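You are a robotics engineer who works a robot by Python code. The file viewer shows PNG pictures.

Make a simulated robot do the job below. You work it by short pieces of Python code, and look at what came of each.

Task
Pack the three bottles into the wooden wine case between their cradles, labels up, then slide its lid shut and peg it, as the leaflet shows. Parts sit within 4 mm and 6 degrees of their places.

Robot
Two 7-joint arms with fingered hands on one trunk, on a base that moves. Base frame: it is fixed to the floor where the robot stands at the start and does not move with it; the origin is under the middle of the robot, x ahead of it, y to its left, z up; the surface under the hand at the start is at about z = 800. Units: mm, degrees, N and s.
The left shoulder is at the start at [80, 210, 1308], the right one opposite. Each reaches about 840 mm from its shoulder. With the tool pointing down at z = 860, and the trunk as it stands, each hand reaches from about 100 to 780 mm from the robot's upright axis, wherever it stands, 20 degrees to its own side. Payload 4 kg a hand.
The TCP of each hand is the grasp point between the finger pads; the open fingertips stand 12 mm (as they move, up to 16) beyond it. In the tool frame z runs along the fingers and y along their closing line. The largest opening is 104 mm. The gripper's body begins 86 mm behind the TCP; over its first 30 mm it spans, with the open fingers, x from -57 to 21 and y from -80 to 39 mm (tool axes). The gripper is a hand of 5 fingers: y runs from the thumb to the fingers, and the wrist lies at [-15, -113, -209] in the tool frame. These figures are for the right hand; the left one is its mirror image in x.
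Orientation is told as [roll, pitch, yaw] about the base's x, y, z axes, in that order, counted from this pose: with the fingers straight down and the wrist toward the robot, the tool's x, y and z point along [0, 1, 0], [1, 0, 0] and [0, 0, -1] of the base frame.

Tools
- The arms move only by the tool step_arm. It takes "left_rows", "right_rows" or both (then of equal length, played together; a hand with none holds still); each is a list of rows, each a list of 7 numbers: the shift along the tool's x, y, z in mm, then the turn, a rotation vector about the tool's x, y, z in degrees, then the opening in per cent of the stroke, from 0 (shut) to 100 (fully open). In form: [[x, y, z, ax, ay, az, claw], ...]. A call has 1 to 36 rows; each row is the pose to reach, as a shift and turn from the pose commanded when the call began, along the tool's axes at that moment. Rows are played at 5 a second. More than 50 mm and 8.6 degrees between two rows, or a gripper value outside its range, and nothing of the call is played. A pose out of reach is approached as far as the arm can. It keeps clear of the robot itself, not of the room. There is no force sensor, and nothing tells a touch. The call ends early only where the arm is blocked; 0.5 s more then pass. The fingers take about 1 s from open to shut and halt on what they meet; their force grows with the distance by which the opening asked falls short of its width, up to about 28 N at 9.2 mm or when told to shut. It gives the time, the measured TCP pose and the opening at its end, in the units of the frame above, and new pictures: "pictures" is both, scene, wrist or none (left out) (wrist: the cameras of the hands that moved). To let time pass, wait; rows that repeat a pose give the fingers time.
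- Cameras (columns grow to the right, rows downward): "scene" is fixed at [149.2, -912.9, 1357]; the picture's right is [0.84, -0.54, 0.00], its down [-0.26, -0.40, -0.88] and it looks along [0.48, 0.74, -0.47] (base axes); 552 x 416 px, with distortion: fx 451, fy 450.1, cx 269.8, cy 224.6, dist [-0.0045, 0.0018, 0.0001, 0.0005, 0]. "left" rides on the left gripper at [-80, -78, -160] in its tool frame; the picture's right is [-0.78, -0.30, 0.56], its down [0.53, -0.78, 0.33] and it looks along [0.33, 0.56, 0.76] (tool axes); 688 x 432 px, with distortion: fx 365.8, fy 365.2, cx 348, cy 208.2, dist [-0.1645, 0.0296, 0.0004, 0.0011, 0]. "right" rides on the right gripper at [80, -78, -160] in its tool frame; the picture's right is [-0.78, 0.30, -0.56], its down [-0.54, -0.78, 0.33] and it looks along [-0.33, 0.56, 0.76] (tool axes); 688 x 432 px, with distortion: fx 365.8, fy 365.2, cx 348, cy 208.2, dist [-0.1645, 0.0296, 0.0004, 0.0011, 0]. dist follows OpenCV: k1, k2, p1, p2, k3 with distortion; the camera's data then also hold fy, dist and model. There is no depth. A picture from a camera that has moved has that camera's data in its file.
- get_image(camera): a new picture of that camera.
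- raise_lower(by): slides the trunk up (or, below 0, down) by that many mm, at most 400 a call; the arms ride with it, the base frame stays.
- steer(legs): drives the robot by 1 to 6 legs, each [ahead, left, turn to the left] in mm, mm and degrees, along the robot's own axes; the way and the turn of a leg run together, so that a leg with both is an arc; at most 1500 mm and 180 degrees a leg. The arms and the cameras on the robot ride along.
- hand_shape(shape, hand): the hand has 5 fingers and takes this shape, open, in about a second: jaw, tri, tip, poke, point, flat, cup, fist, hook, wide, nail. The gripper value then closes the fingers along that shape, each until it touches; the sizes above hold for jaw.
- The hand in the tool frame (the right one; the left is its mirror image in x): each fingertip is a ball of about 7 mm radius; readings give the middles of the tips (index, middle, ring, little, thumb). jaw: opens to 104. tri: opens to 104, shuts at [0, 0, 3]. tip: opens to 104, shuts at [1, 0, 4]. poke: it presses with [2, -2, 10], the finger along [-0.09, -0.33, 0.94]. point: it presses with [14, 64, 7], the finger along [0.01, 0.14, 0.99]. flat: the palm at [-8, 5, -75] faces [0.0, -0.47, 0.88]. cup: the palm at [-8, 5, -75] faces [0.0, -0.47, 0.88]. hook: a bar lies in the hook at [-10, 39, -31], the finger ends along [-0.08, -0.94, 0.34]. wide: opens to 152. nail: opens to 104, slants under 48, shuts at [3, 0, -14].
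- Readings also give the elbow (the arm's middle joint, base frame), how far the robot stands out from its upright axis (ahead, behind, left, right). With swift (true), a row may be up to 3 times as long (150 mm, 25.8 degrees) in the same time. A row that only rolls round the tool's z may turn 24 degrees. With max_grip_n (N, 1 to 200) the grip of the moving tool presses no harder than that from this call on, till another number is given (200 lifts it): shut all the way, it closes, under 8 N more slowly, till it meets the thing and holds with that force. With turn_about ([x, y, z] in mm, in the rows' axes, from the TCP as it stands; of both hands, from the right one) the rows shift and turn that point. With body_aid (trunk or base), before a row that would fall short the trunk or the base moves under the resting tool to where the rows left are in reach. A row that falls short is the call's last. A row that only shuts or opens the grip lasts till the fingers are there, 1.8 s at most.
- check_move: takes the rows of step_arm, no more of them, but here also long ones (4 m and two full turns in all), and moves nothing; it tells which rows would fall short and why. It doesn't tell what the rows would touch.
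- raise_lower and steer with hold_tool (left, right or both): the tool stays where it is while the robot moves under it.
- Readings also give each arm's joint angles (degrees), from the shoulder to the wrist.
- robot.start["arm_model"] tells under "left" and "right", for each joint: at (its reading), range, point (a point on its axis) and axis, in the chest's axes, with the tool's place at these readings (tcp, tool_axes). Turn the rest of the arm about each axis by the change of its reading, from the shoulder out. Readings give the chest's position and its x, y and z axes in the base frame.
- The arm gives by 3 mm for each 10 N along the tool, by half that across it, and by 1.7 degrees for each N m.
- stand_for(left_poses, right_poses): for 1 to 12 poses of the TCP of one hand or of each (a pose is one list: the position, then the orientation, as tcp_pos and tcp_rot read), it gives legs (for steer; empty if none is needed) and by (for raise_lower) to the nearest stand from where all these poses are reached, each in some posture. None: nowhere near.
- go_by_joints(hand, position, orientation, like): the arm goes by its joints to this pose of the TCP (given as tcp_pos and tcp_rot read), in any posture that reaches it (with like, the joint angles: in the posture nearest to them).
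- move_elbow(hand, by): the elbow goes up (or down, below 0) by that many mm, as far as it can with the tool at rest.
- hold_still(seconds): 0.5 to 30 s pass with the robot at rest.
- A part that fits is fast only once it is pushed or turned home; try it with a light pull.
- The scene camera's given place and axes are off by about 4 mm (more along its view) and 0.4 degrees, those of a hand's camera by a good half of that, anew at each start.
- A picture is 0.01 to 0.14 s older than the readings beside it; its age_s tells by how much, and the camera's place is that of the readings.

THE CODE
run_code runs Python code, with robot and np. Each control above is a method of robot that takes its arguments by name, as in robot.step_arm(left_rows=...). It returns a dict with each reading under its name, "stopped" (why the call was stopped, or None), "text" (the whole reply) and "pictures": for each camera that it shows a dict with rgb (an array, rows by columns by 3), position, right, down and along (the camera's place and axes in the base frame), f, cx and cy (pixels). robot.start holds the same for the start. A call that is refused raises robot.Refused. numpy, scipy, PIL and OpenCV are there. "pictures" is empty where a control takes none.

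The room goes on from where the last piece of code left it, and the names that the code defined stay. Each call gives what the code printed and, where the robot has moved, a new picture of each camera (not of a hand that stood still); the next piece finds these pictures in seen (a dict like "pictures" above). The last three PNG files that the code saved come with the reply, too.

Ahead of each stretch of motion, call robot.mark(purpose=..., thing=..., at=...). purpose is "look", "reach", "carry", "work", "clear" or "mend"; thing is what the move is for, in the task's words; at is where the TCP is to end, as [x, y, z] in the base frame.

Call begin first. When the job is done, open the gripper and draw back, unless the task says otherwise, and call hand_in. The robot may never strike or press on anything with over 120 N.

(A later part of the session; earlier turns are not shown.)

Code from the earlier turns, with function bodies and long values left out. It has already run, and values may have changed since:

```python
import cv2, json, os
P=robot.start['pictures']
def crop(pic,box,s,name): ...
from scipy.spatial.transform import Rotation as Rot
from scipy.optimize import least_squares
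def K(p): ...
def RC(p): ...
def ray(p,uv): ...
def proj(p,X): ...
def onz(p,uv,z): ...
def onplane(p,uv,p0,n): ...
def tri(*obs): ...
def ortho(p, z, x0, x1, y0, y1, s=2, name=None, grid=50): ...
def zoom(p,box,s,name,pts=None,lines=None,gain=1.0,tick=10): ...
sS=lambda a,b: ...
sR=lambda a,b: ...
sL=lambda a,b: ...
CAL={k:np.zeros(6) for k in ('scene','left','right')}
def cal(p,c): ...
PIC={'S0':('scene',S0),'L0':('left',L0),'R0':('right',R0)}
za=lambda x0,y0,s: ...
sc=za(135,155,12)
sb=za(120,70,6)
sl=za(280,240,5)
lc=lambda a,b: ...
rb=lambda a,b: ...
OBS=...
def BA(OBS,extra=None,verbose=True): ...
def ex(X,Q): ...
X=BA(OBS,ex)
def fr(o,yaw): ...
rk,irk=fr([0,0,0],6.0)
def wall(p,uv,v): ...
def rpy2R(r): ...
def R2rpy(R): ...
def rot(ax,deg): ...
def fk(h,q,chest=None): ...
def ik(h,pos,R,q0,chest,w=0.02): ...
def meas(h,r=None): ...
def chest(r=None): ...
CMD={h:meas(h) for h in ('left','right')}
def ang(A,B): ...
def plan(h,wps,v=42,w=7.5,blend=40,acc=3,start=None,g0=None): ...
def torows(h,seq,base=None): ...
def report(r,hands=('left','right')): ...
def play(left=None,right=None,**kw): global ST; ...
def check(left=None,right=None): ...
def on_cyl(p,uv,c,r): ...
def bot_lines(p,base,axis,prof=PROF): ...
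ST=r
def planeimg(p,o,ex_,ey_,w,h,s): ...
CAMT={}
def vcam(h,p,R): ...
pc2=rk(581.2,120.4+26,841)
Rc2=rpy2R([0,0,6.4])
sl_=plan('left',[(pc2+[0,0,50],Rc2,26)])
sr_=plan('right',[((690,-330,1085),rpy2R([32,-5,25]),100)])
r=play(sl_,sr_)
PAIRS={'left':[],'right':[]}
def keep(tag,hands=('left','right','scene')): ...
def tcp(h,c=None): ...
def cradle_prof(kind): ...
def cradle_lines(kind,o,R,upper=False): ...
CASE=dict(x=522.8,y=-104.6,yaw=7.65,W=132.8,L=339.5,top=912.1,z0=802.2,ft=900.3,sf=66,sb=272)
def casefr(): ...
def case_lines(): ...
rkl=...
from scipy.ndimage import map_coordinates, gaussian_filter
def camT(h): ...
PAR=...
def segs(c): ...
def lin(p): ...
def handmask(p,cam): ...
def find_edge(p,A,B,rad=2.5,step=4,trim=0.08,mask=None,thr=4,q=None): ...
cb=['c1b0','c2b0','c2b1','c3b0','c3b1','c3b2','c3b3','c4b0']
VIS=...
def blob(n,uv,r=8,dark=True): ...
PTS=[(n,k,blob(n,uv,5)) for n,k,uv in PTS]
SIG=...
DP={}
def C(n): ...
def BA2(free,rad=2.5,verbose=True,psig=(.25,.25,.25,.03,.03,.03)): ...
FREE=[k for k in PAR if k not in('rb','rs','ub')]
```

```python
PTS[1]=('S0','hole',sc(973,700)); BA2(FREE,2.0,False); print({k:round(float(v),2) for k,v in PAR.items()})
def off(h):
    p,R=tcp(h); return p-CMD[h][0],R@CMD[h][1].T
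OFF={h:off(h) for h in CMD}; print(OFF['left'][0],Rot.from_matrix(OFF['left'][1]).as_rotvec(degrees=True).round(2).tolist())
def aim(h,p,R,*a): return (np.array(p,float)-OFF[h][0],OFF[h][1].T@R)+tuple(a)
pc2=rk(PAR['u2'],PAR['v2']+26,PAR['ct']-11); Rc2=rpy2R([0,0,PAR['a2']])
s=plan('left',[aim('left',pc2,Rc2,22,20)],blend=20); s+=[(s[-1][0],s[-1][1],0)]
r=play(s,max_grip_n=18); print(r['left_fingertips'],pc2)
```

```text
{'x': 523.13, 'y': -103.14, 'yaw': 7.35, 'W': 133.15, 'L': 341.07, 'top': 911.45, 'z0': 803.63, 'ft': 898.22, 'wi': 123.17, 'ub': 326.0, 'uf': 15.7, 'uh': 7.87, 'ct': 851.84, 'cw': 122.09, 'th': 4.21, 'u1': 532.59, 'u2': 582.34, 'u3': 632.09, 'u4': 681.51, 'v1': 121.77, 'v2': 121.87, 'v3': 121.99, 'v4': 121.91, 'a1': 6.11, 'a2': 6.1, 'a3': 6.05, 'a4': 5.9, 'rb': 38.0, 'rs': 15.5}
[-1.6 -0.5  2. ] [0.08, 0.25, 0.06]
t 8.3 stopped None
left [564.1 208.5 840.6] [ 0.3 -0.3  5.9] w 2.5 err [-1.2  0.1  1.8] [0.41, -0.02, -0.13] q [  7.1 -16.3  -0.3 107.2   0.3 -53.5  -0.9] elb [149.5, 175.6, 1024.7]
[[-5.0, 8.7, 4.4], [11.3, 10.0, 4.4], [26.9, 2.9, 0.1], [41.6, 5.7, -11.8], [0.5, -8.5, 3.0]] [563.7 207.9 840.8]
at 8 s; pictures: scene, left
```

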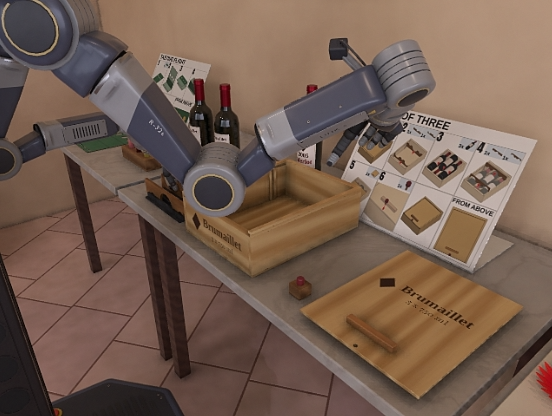

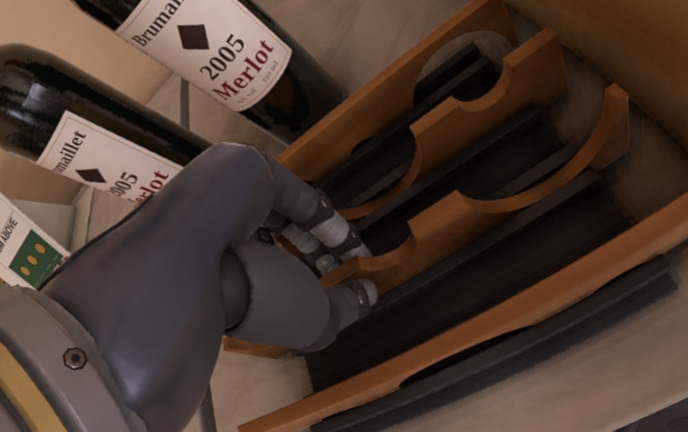

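```python
keep('3',('left',))
def rack_lines(ids='1234'):
    out=[]
    for i,k,up in (('1','sBs',1),('2','BsB',0),('3','sBs',0),('4','BsB',1)):
        if i in ids: out+=cradle_lines(k,rk(PAR['u'+i],PAR['v'+i],PAR['ct']-45*up),rot('z',PAR['a'+i]),up)
    return out
def dens(Ls,d=5): return [np.concatenate([np.linspace(l[i],l[i+1],max(2,int(np.linalg.norm(l[i+1]-l[i])/d))) for i in range(len(l)-1)]) for l in Ls]
p,R=tcp('left'); print(p,R2rpy(R))
tips=p+np.array(ST['left_fingertips'])@R.T
zoom(C('L3'),(200,0,688,400),2.8,'a.png',lines=dens(rack_lines('23')),pts=tips,gain=1.5)
```

```text
[563.3 208.  841.2] [ 0.3 -0.4  5.8]
at 8 s; pictures: a.png
```

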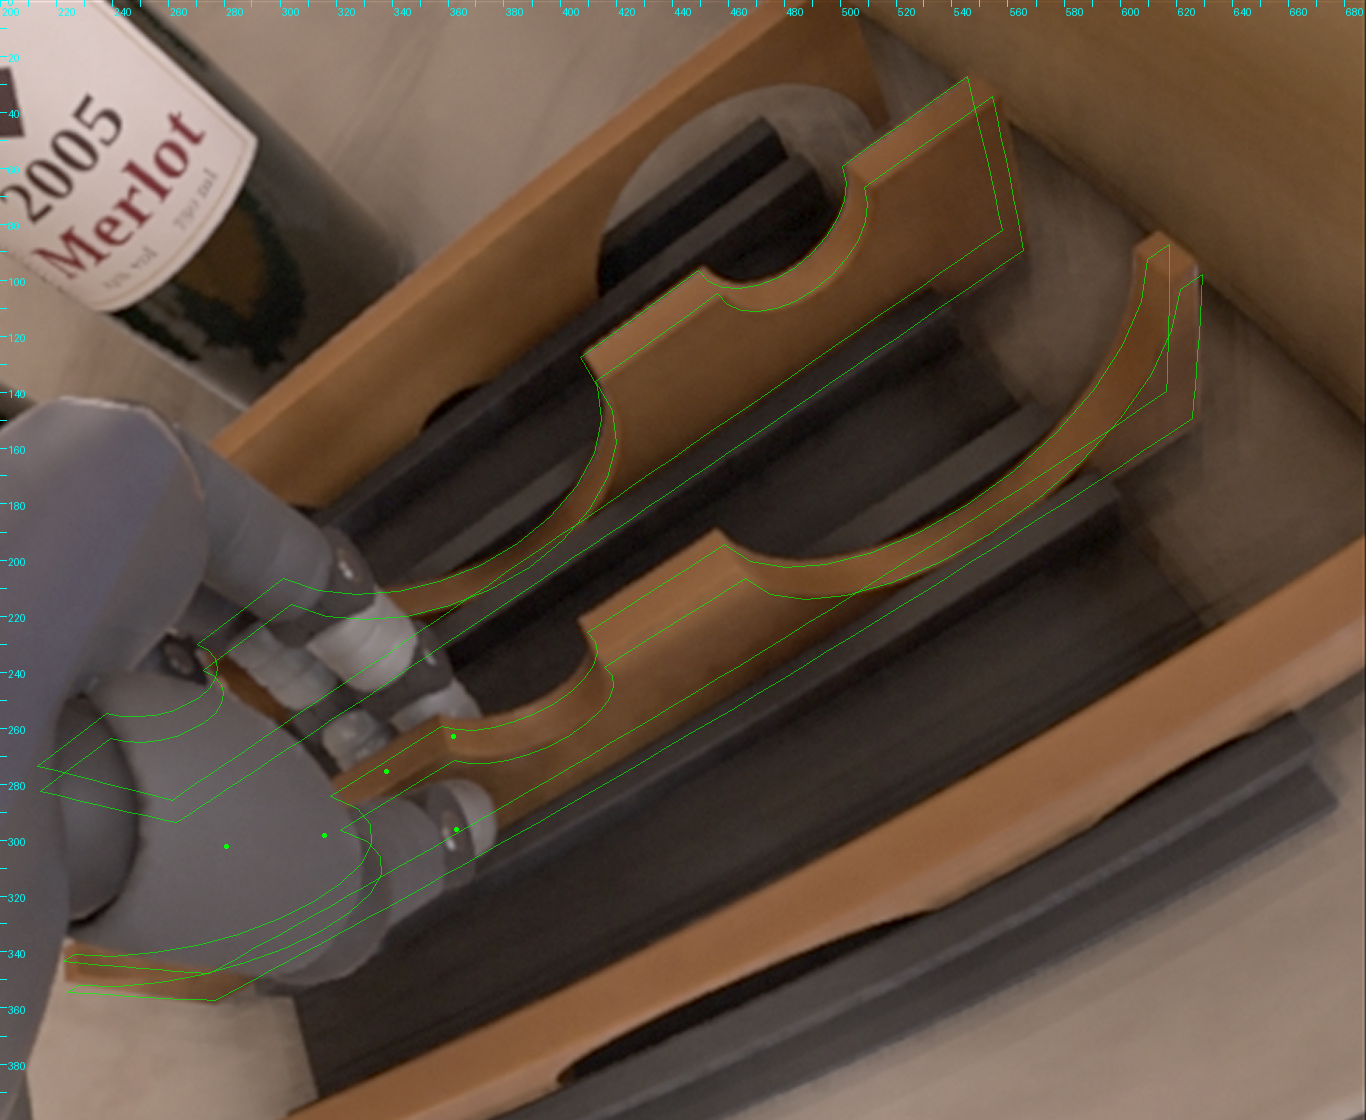

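```python
cs,ics=casefr() if False else fr([PAR['x'],PAR['y'],0],PAR['yaw'])
Rcs=rpy2R([0,0,PAR['yaw']])
tgt=cs(66.5,26,958)
robot.mark(purpose='carry',thing='lower front cradle',at=cs(66.5,26,842).round().tolist())
s=plan('left',[aim('left',pc2+[0,0,30],Rc2,0,20),aim('left',pc2+[0,0,135],Rc2,0),aim('left',tgt+[0,30,15],Rcs,0),aim('left',tgt,Rcs,0,25)])
r=play(s); print(r['left_fingertips'])
```

```text
t 12.0 stopped None
left [584.8 -69.  956.4] [-0.1 -0.2  7.1] w 2.1 err [-2.6 -0.7  0.4] [0.01, 0.04, -0.2] q [-26.9  20.  -28.1  98.  -23.2 -96.3  55.9] elb [331.0, 160.4, 1017.8]
[[-6.0, 8.8, 4.3], [10.4, 8.4, 4.2], [26.9, 2.9, 0.1], [41.6, 5.7, -11.8], [0.5, -8.5, 3.0]]
at 12 s; pictures: scene, left
```

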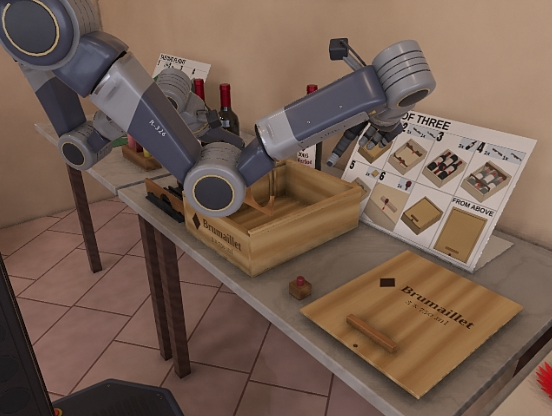

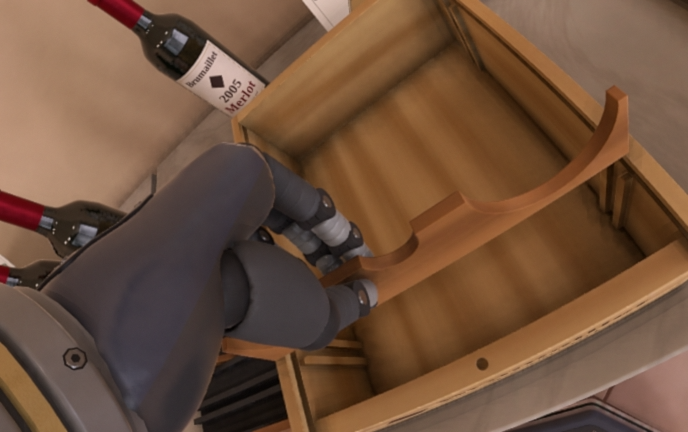

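```python
keep('4',('left',)); g=robot.get_image(camera='right'); PIC['R4']=('right',g['pictures']['right'])
zoom(C('L4'),(560,70,688,260),7,'a.png',gain=1.4); zoom(C('L4'),(205,300,405,432),6.5,'b.png',gain=1.5); zoom(C('R4'),(0,130,230,432),4.2,'c.png',gain=1.4)
```

```text
at 12 s; pictures: a.png, b.png, c.png
```

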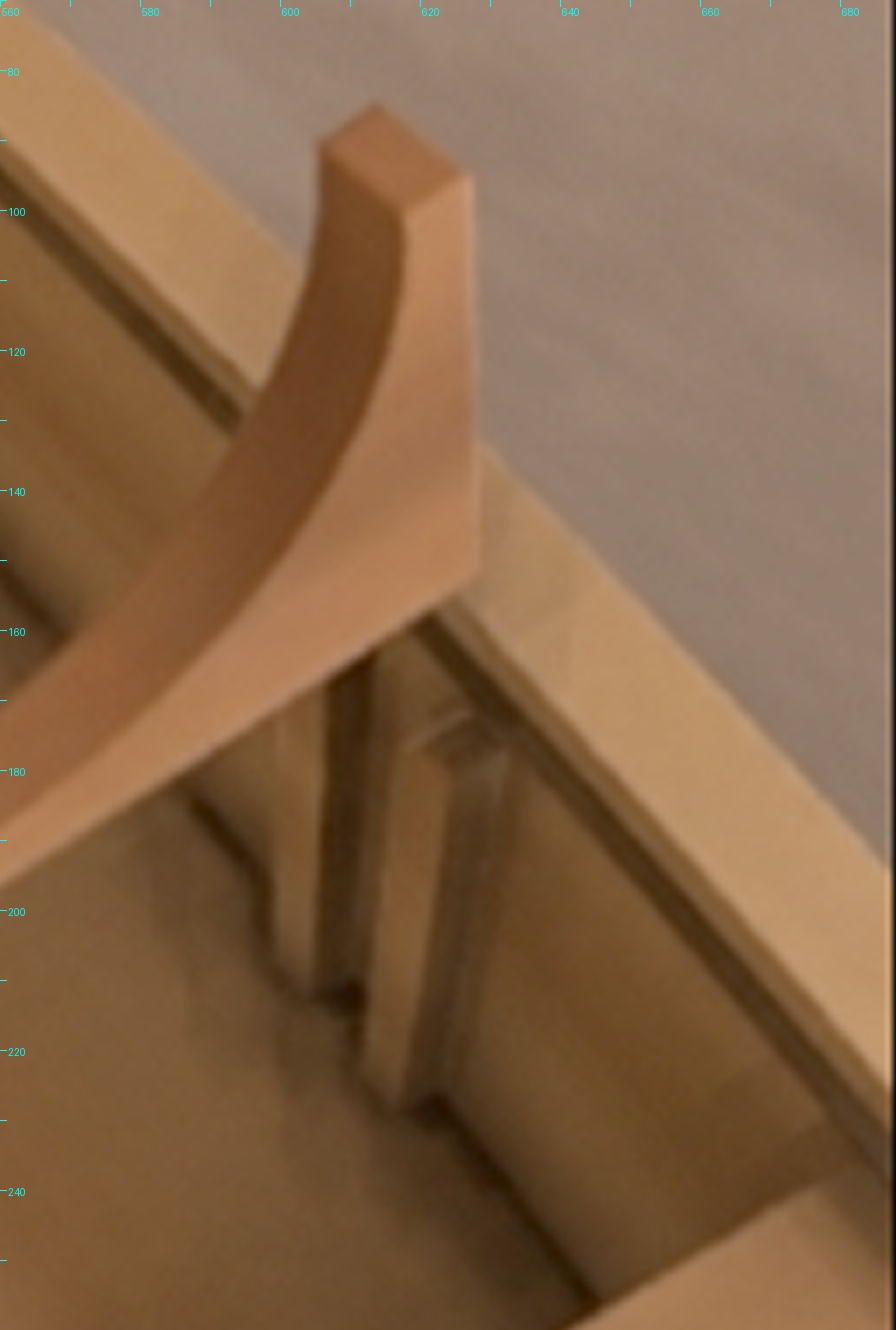

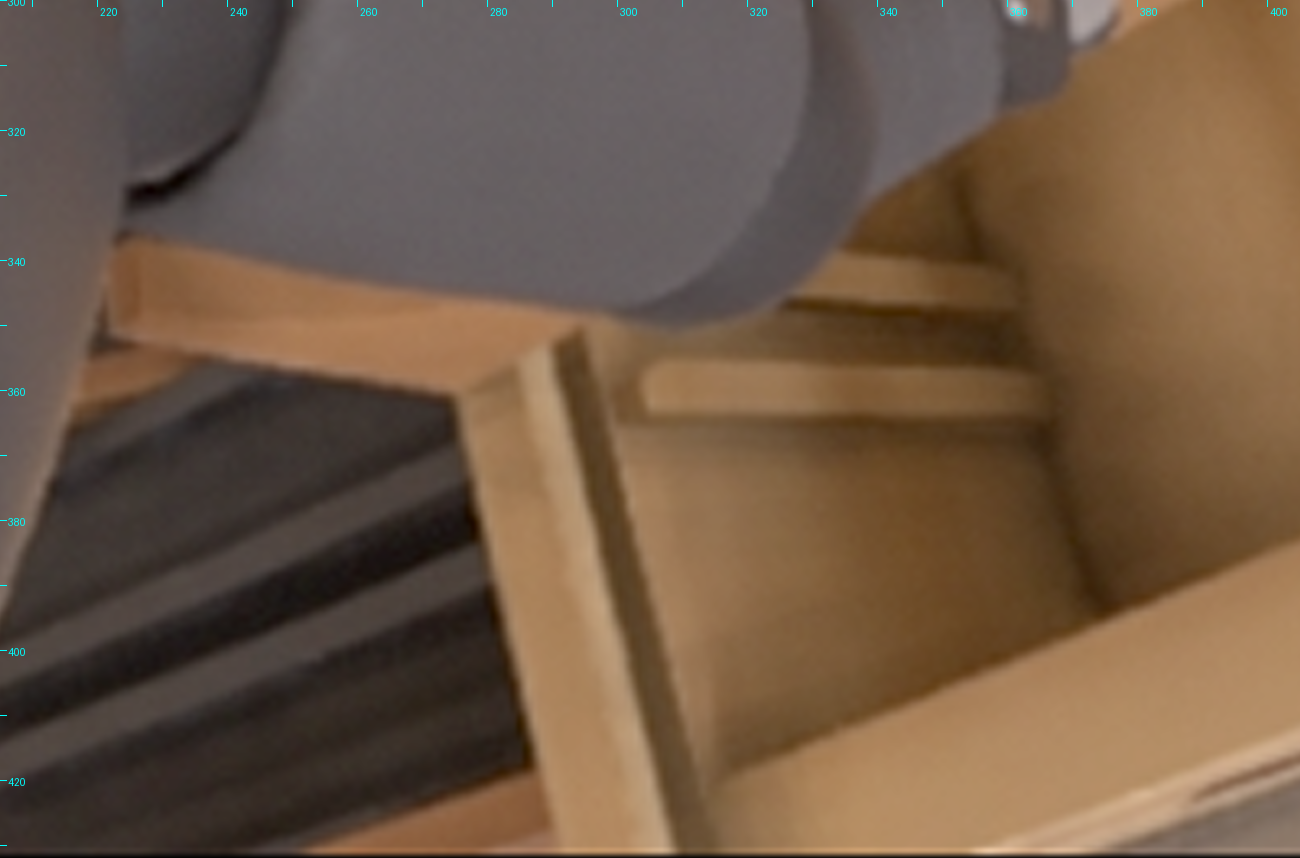

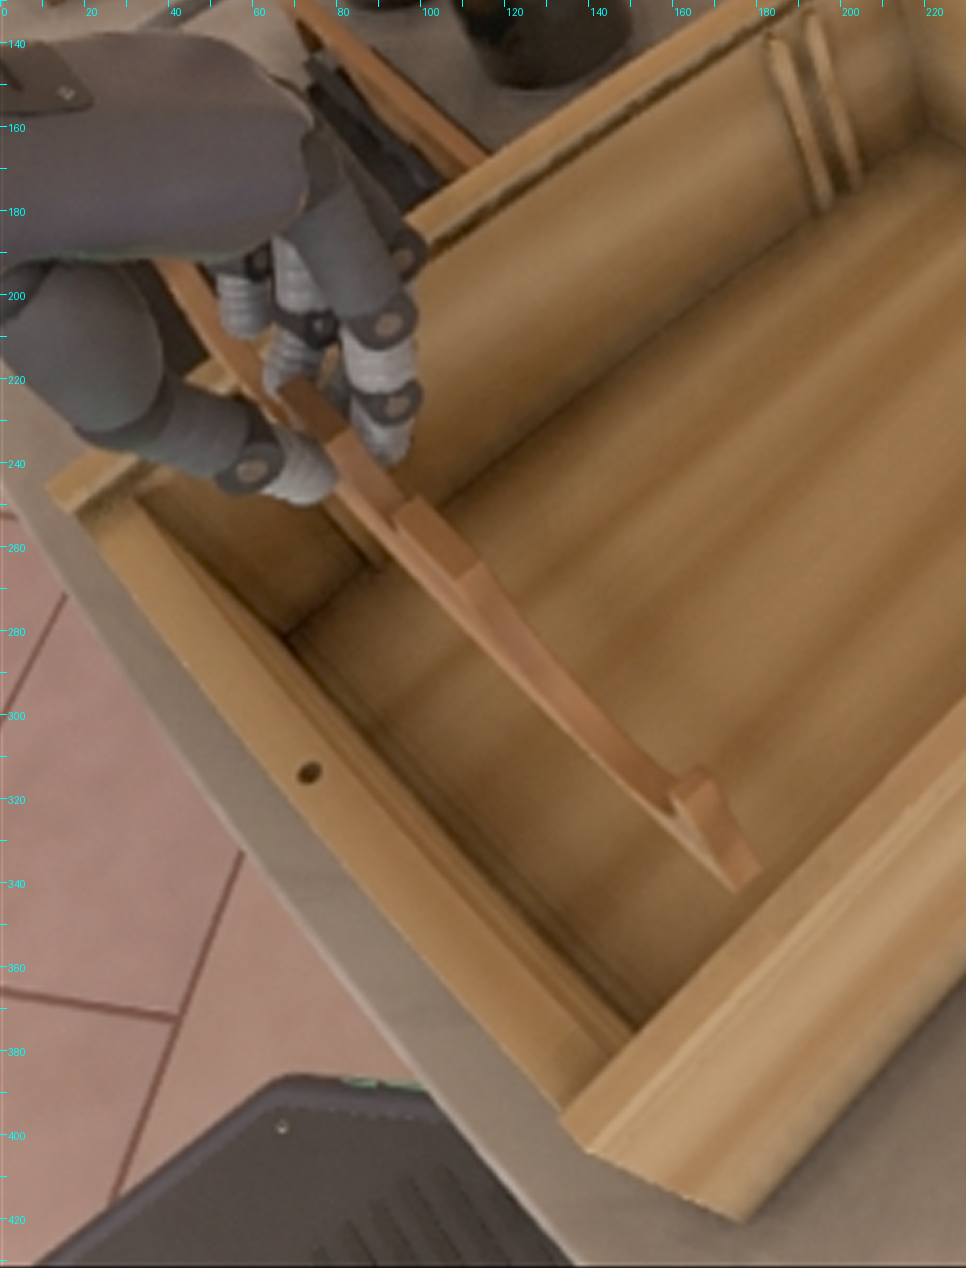

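```python
PAR.update(sf=66.5,sb=274.,g=4.5,rw=6.,vr=117.)
segs0=segs
def segs(c):
    D=segs0(c); f,_=fr([c['x'],c['y'],0],c['yaw'])
    for s in 'fb':
        for sd,sg in (('L',1),('R',-1)):
            for j,d in enumerate((-c['g']-c['rw'],-c['g'],c['g'],c['g']+c['rw'])):
                D['r%s%s%d'%(s,sd,j)]=f(np.array([(c['s'+s]+d,sg*c['vr'],815),(c['s'+s]+d,sg*c['vr'],880)]))
    return D
a4=za(560,70,7); b4=za(205,300,6.5); c4=za(0,130,4.2)
PTS.append(('L4','hole',blob('L4',(482,364),10)))
OBS['b3dia'].append(('L4',blob('L4',(217,81),10)))
VIS['L4']=['oR','fi','oB','iR']; VIS['L3']=['c3b2','c3b3','c3R','c4b0','c1b0']
FREE=[k for k in PAR if k not in('rb','rs','ub','sf','sb','g','rw','vr')]
BA2(FREE,3,False); BA2(FREE,2,False)
cs,ics=fr([PAR['x'],PAR['y'],0],PAR['yaw']); L4=C('L4')
for vr in (116,118):
    print(vr,'R',[wall(L4,a4(*p),-vr)[0::2] for p in [(448,790),(405,1100),(395,790),(362,1050),(328,700),(316,980),(276,720),(274,900)]])
    print(vr,'L',[wall(L4,b4(*p),vr)[0::2] for p in [(660,415),(1050,418),(660,362),(1040,372),(800,296),(1010,310),(840,253),(1010,268)]])
print({k:round(float(v),2) for k,v in PAR.items()}); print({k:v.round(2).tolist() for k,v in CAL.items()})
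```

```text
116 R [[54.2, 901.7], [53.2, 823.6], [59.9, 891.0], [60.3, 822.1], [68.6, 893.3], [68.2, 825.4], [75.5, 877.5], [75.5, 833.2]]
116 L [[54.5, 898.4], [54.6, 814.5], [60.8, 896.0], [61.4, 813.0], [70.4, 865.1], [70.6, 815.5], [76.9, 853.4], [77.1, 811.6]]
118 R [[56.2, 895.1], [55.2, 814.6], [62.1, 884.0], [62.5, 813.0], [71.1, 886.5], [70.7, 816.4], [78.2, 870.1], [78.2, 824.4]]
118 L [[55.3, 895.8], [55.4, 810.9], [61.7, 893.4], [62.3, 809.4], [71.3, 862.1], [71.6, 811.9], [77.9, 850.3], [78.2, 808.0]]
{'x': 523.23, 'y': -103.5, 'yaw': 7.46, 'W': 132.96, 'L': 340.65, 'top': 911.58, 'z0': 803.88, 'ft': 898.37, 'wi': 123.05, 'ub': 326.0, 'uf': 15.74, 'uh': 7.87, 'ct': 852.49, 'cw': 121.88, 'th': 4.2, 'u1': 531.91, 'u2': 581.56, 'u3': 631.26, 'u4': 680.59, 'v1': 121.2, 'v2': 121.37, 'v3': 121.52, 'v4': 121.54, 'a1': 6.14, 'a2': 6.2, 'a3': 6.14, 'a4': 5.87, 'rb': 38.0, 'rs': 15.5, 'sf': 66.5, 'sb': 274.0, 'g': 4.5, 'rw': 6.0, 'vr': 117.0}
{'scene': [0.34, 2.84, 3.44, 0.42, 0.04, -0.17], 'left': [0.07, -0.31, 2.57, -0.15, 0.07, -0.1], 'right': [-1.89, -2.25, -2.82, 0.21, -0.01, -0.05]}
at 12 s; pictures: none, as the robot has not moved
```

```python
PAR.update(vr=117.7,g=4.65,rw=6.5)
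VIS['L4']+=['rfR0','rfR1','rfR2','rfR3']
handmask0=handmask
def handmask(p,cam):
    m=handmask0(p,cam)
    if p is PIC['L4'][1]: m[352:,300:]=False; m[338:,335:]=False
    return m
VIS['L4']+=['rfL0','rfL1','rfL2','rfL3']
VIS['R2']+=['rfL0','rfL2','rbL0','rbL2']; VIS['R1']+=['rbL0','rbL2']
FREE=[k for k in PAR if k not in('rb','rs','ub')]
BA2(FREE,1.8,False); BA2(FREE,1.5,True)
cs,ics=fr([PAR['x'],PAR['y'],0],PAR['yaw']); RZ=rot('z',PAR['yaw'])
def fit_rigid(obs,o0,R0_,extra={},pr=(20,20,20,10,10,10)):
    ks=list(extra)
    def pose(x): return o0+x[:3],Rot.from_rotvec(np.radians(x[3:6])).as_matrix()@R0_
    Q={n:C(n) for n,_,_ in obs}
    def res(x):
        o,R=pose(x); e=dict(zip(ks,x[6:]))
        return np.concatenate([(proj(Q[n],o+R@np.array(m(e) if callable(m) else m,float))[0]-uv)/.5 for n,m,uv in obs]+[x[:6]/np.array(pr),[(x[6+i]-extra[k][0])/extra[k][1] for i,k in enumerate(ks)]])
    s=least_squares(res,np.r_[np.zeros(6),[extra[k][0] for k in ks]],loss='soft_l1',f_scale=2); o,R=pose(s.x)
    print('res',(s.fun[:2*len(obs)]*.5).round(1).tolist(),dict(zip(ks,s.x[6:].round(2).tolist()))); return o,R
def incase(o,R): return ics(o).round(2).tolist(),Rot.from_matrix(RZ.T@R).as_rotvec(degrees=True).round(2).tolist()
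ob=[('L4',lambda e:(e['t'],-e['w'],0),a4(378,101)),('L4',lambda e:(-e['t'],-e['w'],0),a4(473,176)),('L4',lambda e:(-e['t'],-e['w'],-e['h']),a4(479,570)),
    ('L4',lambda e:(e['t'],-80-e['b'],0),a4(317,145)),('L4',lambda e:(-e['t'],-80-e['b'],0),a4(403,218)),
    ('L4',lambda e:(-e['t'],e['w'],0),b4(110,335)),('L4',lambda e:(-e['t'],e['w'],-e['h']),b4(462,395)),
    ('R4',lambda e:(-e['t'],-e['w'],-e['h']),c4(736,892)),('R4',lambda e:(e['t'],-e['w'],-e['h']),c4(763,869)),('R4',lambda e:(e['t'],-e['w'],0),c4(712,781)),('R4',lambda e:(-e['t'],-e['w'],0),c4(685,808)),
    ('R4',lambda e:(e['t'],-e['s'],0),c4(419,497)),('R4',lambda e:(e['t'],-80+e['b'],0),c4(478,562)),('R4',lambda e:(e['t'],80-e['b'],0),c4(300,374)),('R4',lambda e:(e['t'],e['s'],0),c4(348,427))]
zoom(C('L4'),(310,170,490,310),7,'a.png',gain=1.3)
o,R=fit_rigid(ob,cs(66,0,968),RZ,dict(t=(3.8,.5),w=(122,.5),h=(45,2),b=(37.5,1),s=(15,1))); print(incase(o,R)); p,Rt=tcp('left'); print(ics(p),R2rpy(Rt))
```

```text
scene [0.44, 2.83, 3.73, 0.42, 0.05, -0.17] sd [2.02, 2.26, 1.66, 0.11, 0.1, 0.1]
left [0.03, -0.29, 2.59, -0.14, 0.07, -0.1] sd [0.87, 1.05, 0.81, 0.06, 0.06, 0.06]
right [-1.95, -2.29, -2.84, 0.21, -0.01, -0.05] sd [0.9, 1.14, 0.84, 0.07, 0.08, 0.07]
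{'x': (523.23, 1.02), 'y': (-103.42, 0.61), 'yaw': (7.45, 0.06), 'W': (132.96, 0.15), 'L': (340.66, 0.4), 'top': (911.57, 0.98), 'z0': (803.84, 1.05), 'ft': (898.39, 1.01), 'wi': (123.04, 0.15), 'uf': (15.74, 0.14), 'uh': (7.86, 0.19), 'ct': (852.46, 1.07), 'cw': (121.88, 0.19), 'th': (4.2, 0.09), 'u1': (531.92, 1.07), 'u2': (581.57, 1.08), 'u3': (631.27, 1.1), 'u4': (680.6, 1.13), 'v1': (121.27, 0.69), 'v2': (121.44, 0.68), 'v3': (121.6, 0.67), 'v4': (121.62, 0.68), 'a1': (6.14, 0.1), 'a2': (6.2, 0.14), 'a3': (6.14, 0.09), 'a4': (5.88, 0.14), 'sf': (66.74, 0.22), 'sb': (273.78, 0.45), 'g': (4.43, 0.08), 'rw': (6.63, 0.12), 'vr': (117.7, 0.28)}
L0 [0.45, -0.01, 0.02, 0.02, -0.03, 0.01] [('oL', 60, 0.1), ('iL', 59, 0.1), ('fi', 21, -0.1), ('bF', 23, -0.2), ('bL', 42, -0.5), ('vFL', 10, 0.2), ('vBL', 13, 0.2), ('c1L', 2, -0.1), ('c1R', 2, -0.0), ('c4R', 2, 0.2), ('c3R', 2, -0.1), ('c1b0', 54, -0.1), ('c2b0', 5, 0.0), ('c2b1', 5, -0.0), ('c3b0', 2, -0.2), ('c3b1', 5, 0.2), ('c3b2', 5, 0.2), ('c3b3', 5, -0.1), ('c4b0', 42, 0.1)]
L1 [-0.24, -0.15, -0.21, -0.03, 0.02, -0.05] [('oL', 55, 0.2), ('iL', 52, 0.1), ('oB', 28, -0.1), ('bL', 58, -0.4), ('vBL', 12, 0.2), ('c1f0', 41, 0.0), ('c1R', 2, -0.0), ('c2L', 2, 0.1), ('c2R', 2, 0.1), ('c3R', 2, 0.0), ('c4R', 2, 0.2), ('c1b0', 43, 0.2), ('c2b0', 6, 0.0), ('c2b1', 6, -0.0), ('c3b0', 2, -0.4), ('c3b1', 5, 0.1), ('c3b2', 6, 0.1), ('c3b3', 6, -0.1), ('c4b0', 51, -0.1)]
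L2 [0.19, 0.23, 0.09, 0.0, -0.02, -0.0] [('c1R', 2, 0.0), ('c2R', 3, -0.0), ('c3R', 3, -0.1), ('c4R', 2, -0.2), ('c1b0', 38, 0.0), ('c2b0', 4, -0.0), ('c2b1', 11, 0.0), ('c3b2', 10, 0.0), ('c3b3', 11, -0.1), ('c4b0', 40, 0.1), ('oL', 9, -0.1)]
R0 [0.6, -0.39, 0.17, -0.03, -0.1, -0.01] [('oL', 53, 0.1), ('oR', 56, -0.1), ('oB', 33, -0.0), ('iR', 55, 0.2), ('fi', 57, -0.1), ('bF', 55, -0.1), ('vFR', 7, 0.0), ('vFL', 4, -0.1)]
R1 [-0.18, -0.02, -0.12, -0.01, 0.03, 0.0] [('oL', 12, -0.1), ('oR', 60, -0.1), ('oB', 57, 0.0), ('iR', 60, 0.1), ('fi', 29, 0.0), ('fo', 16, -0.1), ('rbL0', 7, -0.0), ('rbL2', 7, -0.1)]
R2 [-0.23, 0.33, -0.07, 0.06, 0.02, 0.01] [('oL', 60, 0.2), ('oB', 39, 0.0), ('iR', 60, -0.1), ('fo', 43, 0.0), ('bR', 54, -0.1), ('vFR', 10, -0.1), ('rfL0', 8, -0.1), ('rfL2', 8, 0.0), ('rbL0', 7, 0.0), ('rbL2', 7, 0.1)]
S0 0 [('oL', 26, 0.1), ('oB', 17, 0.1), ('vFL', 9, -0.1), ('vBR', 8, -0.0), ('bF', 17, -0.2), ('bR', 25, -0.1)]
L4 [0.01, 0.02, -0.27, -0.01, 0.01, 0.0] [('oR', 34, 0.1), ('fi', 60, 0.1), ('oB', 39, -0.1), ('iR', 42, -0.0), ('rfR0', 8, -0.1), ('rfR1', 8, -0.0), ('rfR2', 8, -0.1), ('rfR3', 7, 0.1), ('rfL0', 11, -0.1), ('rfL1', 11, 0.1), ('rfL2', 6, -0.0), ('rfL3', 6, -0.0)]
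L3 [-0.37, -0.08, 0.53, 0.01, 0.01, 0.02] [('c3b2', 13, 0.1), ('c3b3', 13, -0.1), ('c3R', 2, 0.1), ('c4b0', 39, -0.0), ('c1b0', 32, -0.1)]
[('R0', 'hole', [-0.0, -0.1]), ('S0', 'hole', [0.1, 0.1]), ('R2', 'hole', [-0.1, 0.0]), ('L4', 'hole', [0.2, -0.1])]
dia [513.1 -26.8 851. ] [('S0', [0.0, 0.3]), ('R0', [-0.2, -0.1]), ('L0', [0.1, -0.1])]
peg [ 591.6 -335.2  839.7] [('S0', [-0.1, 0.1]), ('R0', [0.1, -0.1])]
rackFL [486.8 272.8 802.8] [('S0', [-0.1, 0.0]), ('L0', [-0.0, -0.0])]
rackFR [508.2  75.3 802.7] [('S0', [-0.1, 0.0]), ('L0', [-0.0, -0.0])]
b2top [ 741.8  234.4 1098.1] [('S0', [0.1, -0.2]), ('L0', [0.1, 0.1])]
b1top [ 712.5  342.5 1097.5] [('S0', [0.1, -0.5]), ('L0', [0.1, 0.1])]
b2dia [705.1 226.6 931.7] [('S0', [-0.0, -0.1]), ('L0', [0.1, 0.0]), ('L1', [0.1, -0.2]), ('L2', [-0.1, 0.1])]
liddia [ 741.2 -423.   823.6] [('S0', [0.0, 0.0]), ('R0', [0.1, -0.0]), ('R2', [-0.1, -0.0])]
b3dia [899.7  76.  931.1] [('S0', [0.2, 0.1]), ('L1', [-0.0, -0.1]), ('R2', [-0.0, 0.1]), ('L4', [-0.1, 0.1])]
res [0.0, -0.2, -0.5, -0.4, -0.7, 0.2, -0.3, -0.3, 0.2, -0.0, 0.2, 0.4, -0.7, -0.5, -0.0, 1.2, -0.1, 0.6, -0.2, 0.2, -1.0, 0.4, -0.1, 0.6, 0.7, 0.1, -0.3, 0.2, 0.5, 0.5] {'t': 3.95, 'w': 122.75, 'h': 45.16, 'b': 38.09, 's': 15.81}
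([67.51, 0.89, 966.19], [-0.01, 4.58, 0.26])
[ 65.2  27.1 955.8] [-0.2 -0.2  7.1]
at 12 s; pictures: a.png
```

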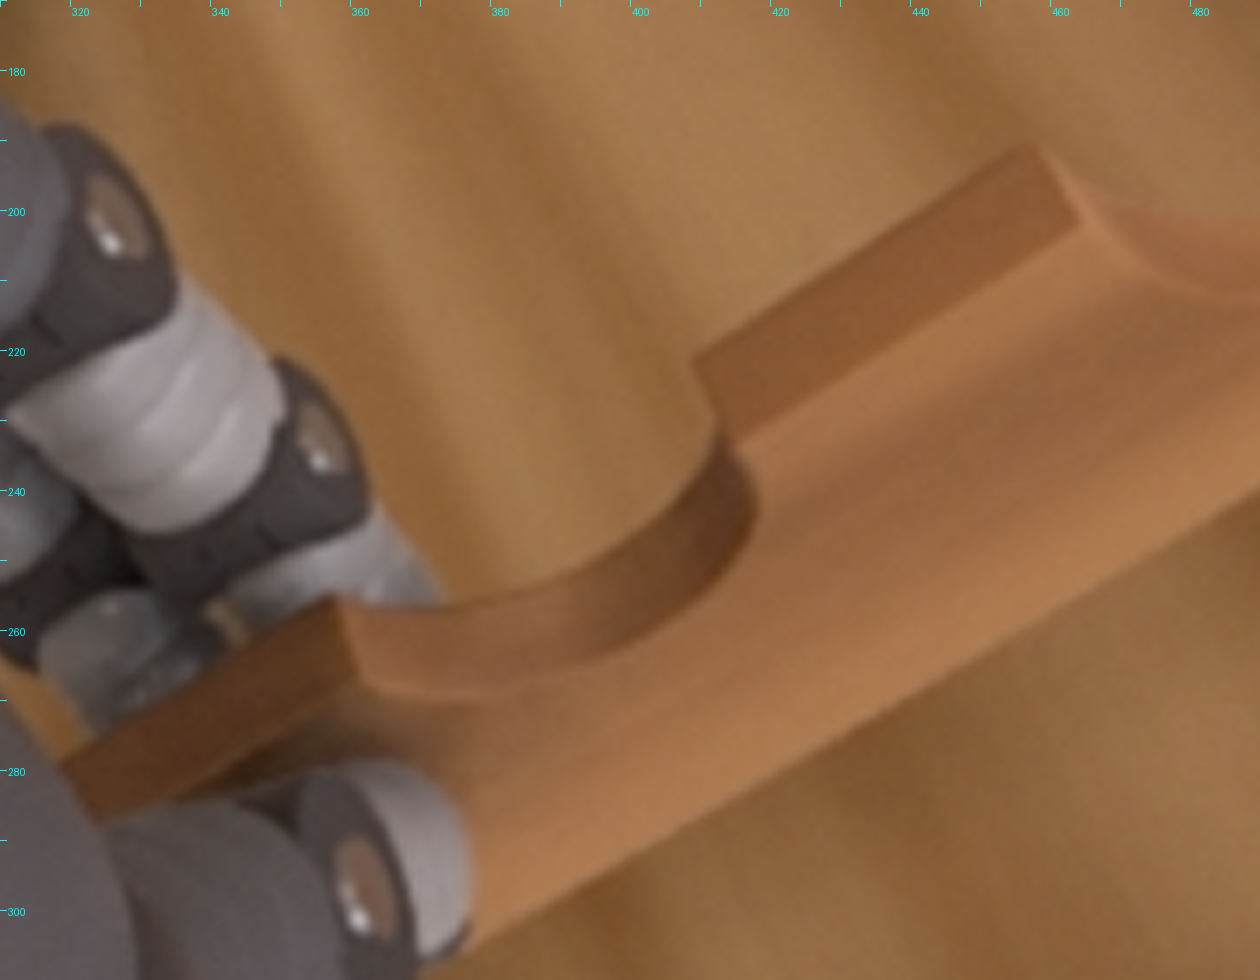

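```python
CW,CT,CH,RB,RS=122.3,4.05,45.,38.,15.7
def cr_edges(kind,upper=False):
    rs=[RB,RS,RB] if kind=='BsB' else [RS,RB,RS]; sg=-1 if upper else 1; E={}
    vs=[CW,80+rs[0],80-rs[0],rs[1],-rs[1],-80+rs[2],-80-rs[2],-CW]
    for nm,t in (('f',-CT),('b',CT)):
        for j in range(4): E['land%s%d'%(nm,j)]=[((t,vs[2*j],0),(t,vs[2*j+1],0))]
        E['flat'+nm]=[((t,CW,-CH*sg),(t,-CW,-CH*sg))]; E['endL'+nm]=[((t,CW,0),(t,CW,-CH*sg))]; E['endR'+nm]=[((t,-CW,0),(t,-CW,-CH*sg))]
        for j,(c,r_) in enumerate(zip((80,0,-80),rs)):
            a=np.linspace(0.1,np.pi-.1,9 if r_>20 else 5); q=[(t,c+r_*np.cos(x),-sg*r_*np.sin(x)) for x in a]
            E['arc%s%d'%(nm,j)]=[(np.array(q[i])+(np.array(q[i])+q[i+1])/2*0,np.array(q[i+1])) for i in range(len(q)-1)]
    for nm,z in (('n',0),('f',-CH*sg)):
        E['capL'+nm]=[((-CT,CW,z),(CT,CW,z))]; E['capR'+nm]=[((-CT,-CW,z),(CT,-CW,z))]
    return E
def fit_edges(E,vis,o,R,rads=(3,1.8,1.3),pr=(5,5,5,5,5,5),masks={},verbose=True):
    Q={n:C(n) for n in vis}
    for rad in rads:
        ob=[]
        for n,ks in vis.items():
            for k in ks:
                k,tr=(k,(0,1)) if isinstance(k,str) else (k[0],k[1:])
                for A,B in E[k]:
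                    A=np.array(A,float);B=np.array(B,float); A,B=A+tr[0]*(B-A),A+tr[1]*(B-A)
                    f=find_edge(PIC[n][1],o+R@A,o+R@B,rad=rad,q=Q[n],trim=.2 if np.linalg.norm(B-A)<20 else .06,mask=masks.get(n))
                    if f: ob.append((n,k,A+np.outer([x[0] for x in f],B-A),np.array([x[1] for x in f]),np.array([x[2] for x in f])))
        def pose(x): return o+x[:3],Rot.from_rotvec(np.radians(x[3:6])).as_matrix()@R
        def er(e,oo,RR): return ((proj(Q[e[0]],oo+e[2]@RR.T)-e[3])*e[4]).sum(1)
        def res(x):
            oo,RR=pose(x); return np.concatenate([er(e,oo,RR)/(.35*np.sqrt(max(1,len(e[2])/3))) for e in ob]+[x/np.array(pr)])
        s=least_squares(res,np.zeros(6),loss='soft_l1',f_scale=1.5); o,R=pose(s.x)
    if verbose: print('sd',np.sqrt(np.diag(np.linalg.inv(s.jac.T@s.jac))).round(2).tolist(),[(e[0],e[1],len(e[2]),round(float(er(e,o,R).mean()),1)) for e in ob])
    return o,R
E2=cr_edges('BsB')
o,R=fit_edges(E2,{'L4':['landb2','landf2',('landb1',.1,1),'endRf','endLf',('flatf',.5,1),('flatf',0,.05),'capRn','landb3','landf3'],'R4':['landb2','landb1','endRb','capRf',('flatf',.55,1),'capRn']},o,R)
print(incase(o,R))
p,Rt=tcp('left'); R4=C('R4')
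for xx in (0,-8): print([ (Rt.T@(onplane(R4,c4(*q),p+Rt[:,0]*xx,Rt[:,0])-p)).round(0).tolist()[1:] for q in [(0,335),(20,375),(75,425),(130,447),(215,485),(300,505),(415,430),(417,330),(310,120)]])
def elines(E,o,R): return dens([o+np.array(s,float)@R.T for v in E.values() for s in v])
zoom(C('L4'),(200,60,688,400),2.8,'a.png',lines=elines(E2,o,R),gain=1.3)
```

```text
sd [0.09, 0.12, 0.17, 0.11, 0.14, 0.04] [('L4', 'landb2', 14, -0.2), ('L4', 'landf2', 14, 0.5), ('L4', 'landb1', 10, -0.2), ('L4', 'endRf', 11, 0.6), ('L4', 'endLf', 13, -0.4), ('L4', 'flatf', 58, -0.1), ('L4', 'flatf', 3, 0.1), ('L4', 'capRn', 4, 0.2), ('L4', 'landb3', 2, -0.4), ('L4', 'landf3', 2, 0.2), ('R4', 'landb2', 5, 0.4), ('R4', 'landb1', 3, 0.6), ('R4', 'endRb', 3, 0.2), ('R4', 'capRf', 2, 0.2), ('R4', 'flatf', 23, 0.7), ('R4', 'capRn', 2, 0.7)]
([67.59, 0.64, 966.54], [0.06, 5.04, 0.23])
[[-37.0, -80.0], [-39.0, -70.0], [-38.0, -51.0], [-33.0, -37.0], [-25.0, -13.0], [-14.0, 10.0], [19.0, 14.0], [34.0, -13.0], [39.0, -80.0]]
[[-36.0, -86.0], [-38.0, -75.0], [-37.0, -57.0], [-33.0, -44.0], [-25.0, -20.0], [-14.0, 2.0], [18.0, 6.0], [33.0, -20.0], [37.0, -86.0]]
at 12 s; pictures: a.png
```

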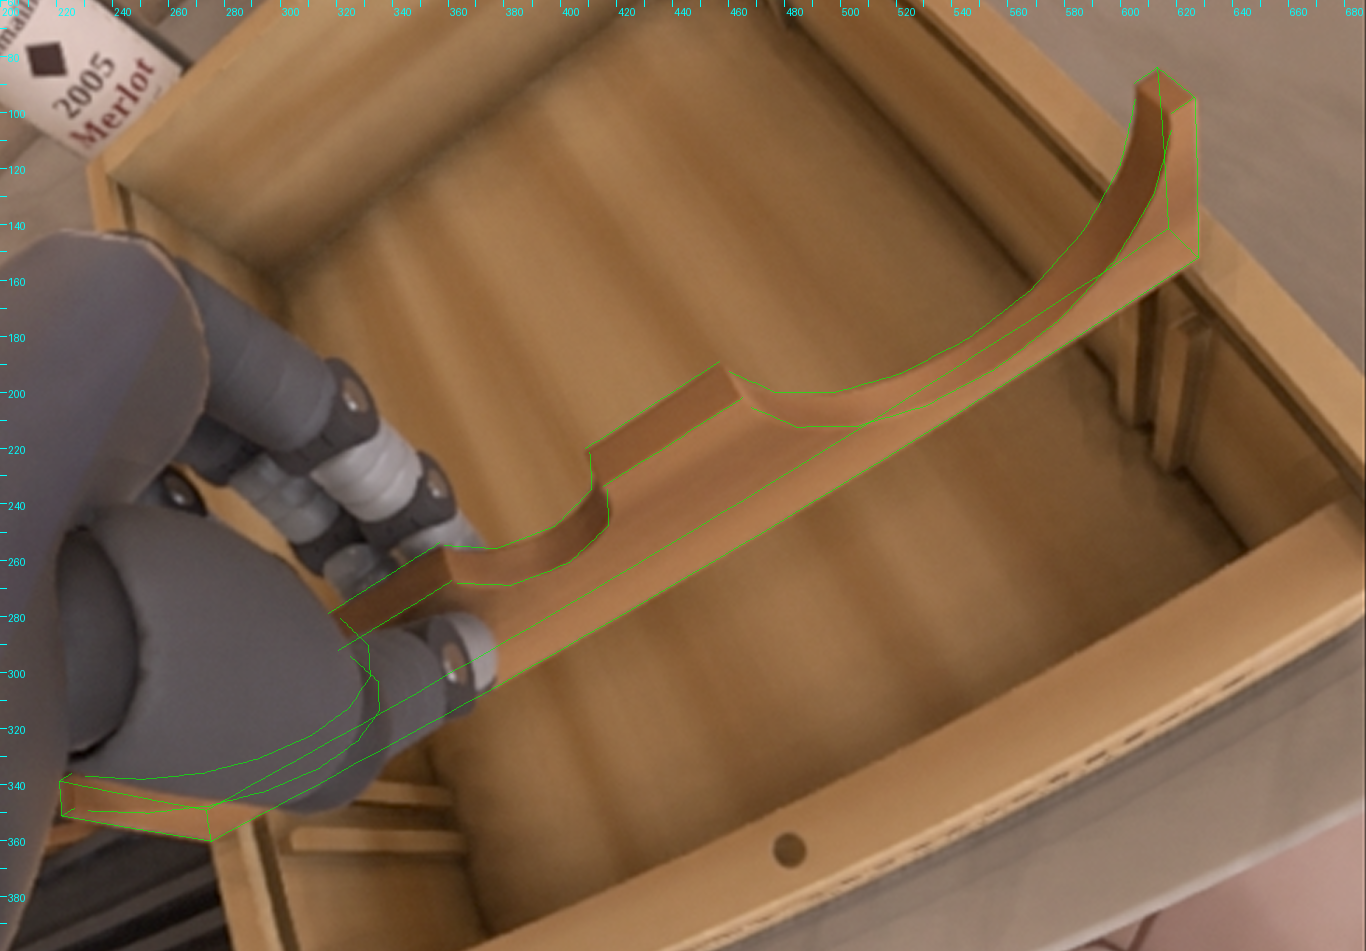

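```python
def inhand(h,o,R):
    p,Rt=tcp(h); return Rt.T@(o-p),Rt.T@R
def for_obj(h,T,o,R,*a):
    Rt=R@T[1].T; return aim(h,o-Rt@T[0],Rt,*a)
OFF['left']=off('left'); T2=inhand('left',o,R); print(OFF['left'][0])
s=plan('left',[for_obj('left',T2,cs(PAR['sf'],0,962),RZ,0,10),for_obj('left',T2,cs(PAR['sf'],0,948),RZ,0,7)],blend=15)
r=play(s); keep('5',('left',)); p,Rt=tcp('left'); o,R=p+Rt@T2[0],Rt@T2[1]; print(incase(o,R))
LV=['landb2','landf2',('landb1',.1,1),'endRf','endLf',('flatf',.5,1),'capRn','landb3','landf3']
o,R=fit_edges(E2,{'L5':LV},o,R); print(incase(o,R))
def rib_lines(): 
    D=segs(PAR); return [v for k,v in D.items() if k[0]=='r' or k in('iL','iR','fi','oL','oR')]
zoom(C('L5'),(200,60,688,432),2.8,'a.png',lines=elines(E2,o,R)+rib_lines(),gain=1.3); zoom(C('L5'),(560,70,688,260),6,'b.png',gain=1.4)
```

```text
[-3.   0.2 -0.1]
t 13.5 stopped None
left [584.5 -67.7 937.9] [ 0.2 -5.3  7.1] w 2.1 err [-3.2  1.3  0.7] [0.33, 0.01, 0.07] q [-27.1  15.7 -30.4  96.9 -29.9 -90.5  59.5] elb [314.2, 167.4, 1011.8]
([67.19, 0.68, 963.65], [0.12, 4.19, 0.23])
sd [0.39, 0.6, 0.55, 0.34, 0.34, 0.2] [('L5', 'landb2', 14, 0.1), ('L5', 'landb1', 10, -0.0), ('L5', 'endRf', 11, 0.1), ('L5', 'endLf', 13, -0.0), ('L5', 'flatf', 59, 0.1), ('L5', 'capRn', 4, 0.1), ('L5', 'landb3', 2, -0.0)]
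([67.12, 1.37, 967.15], [-0.2, 4.62, -0.02])
at 13 s; pictures: scene, left, a.png, b.png
```

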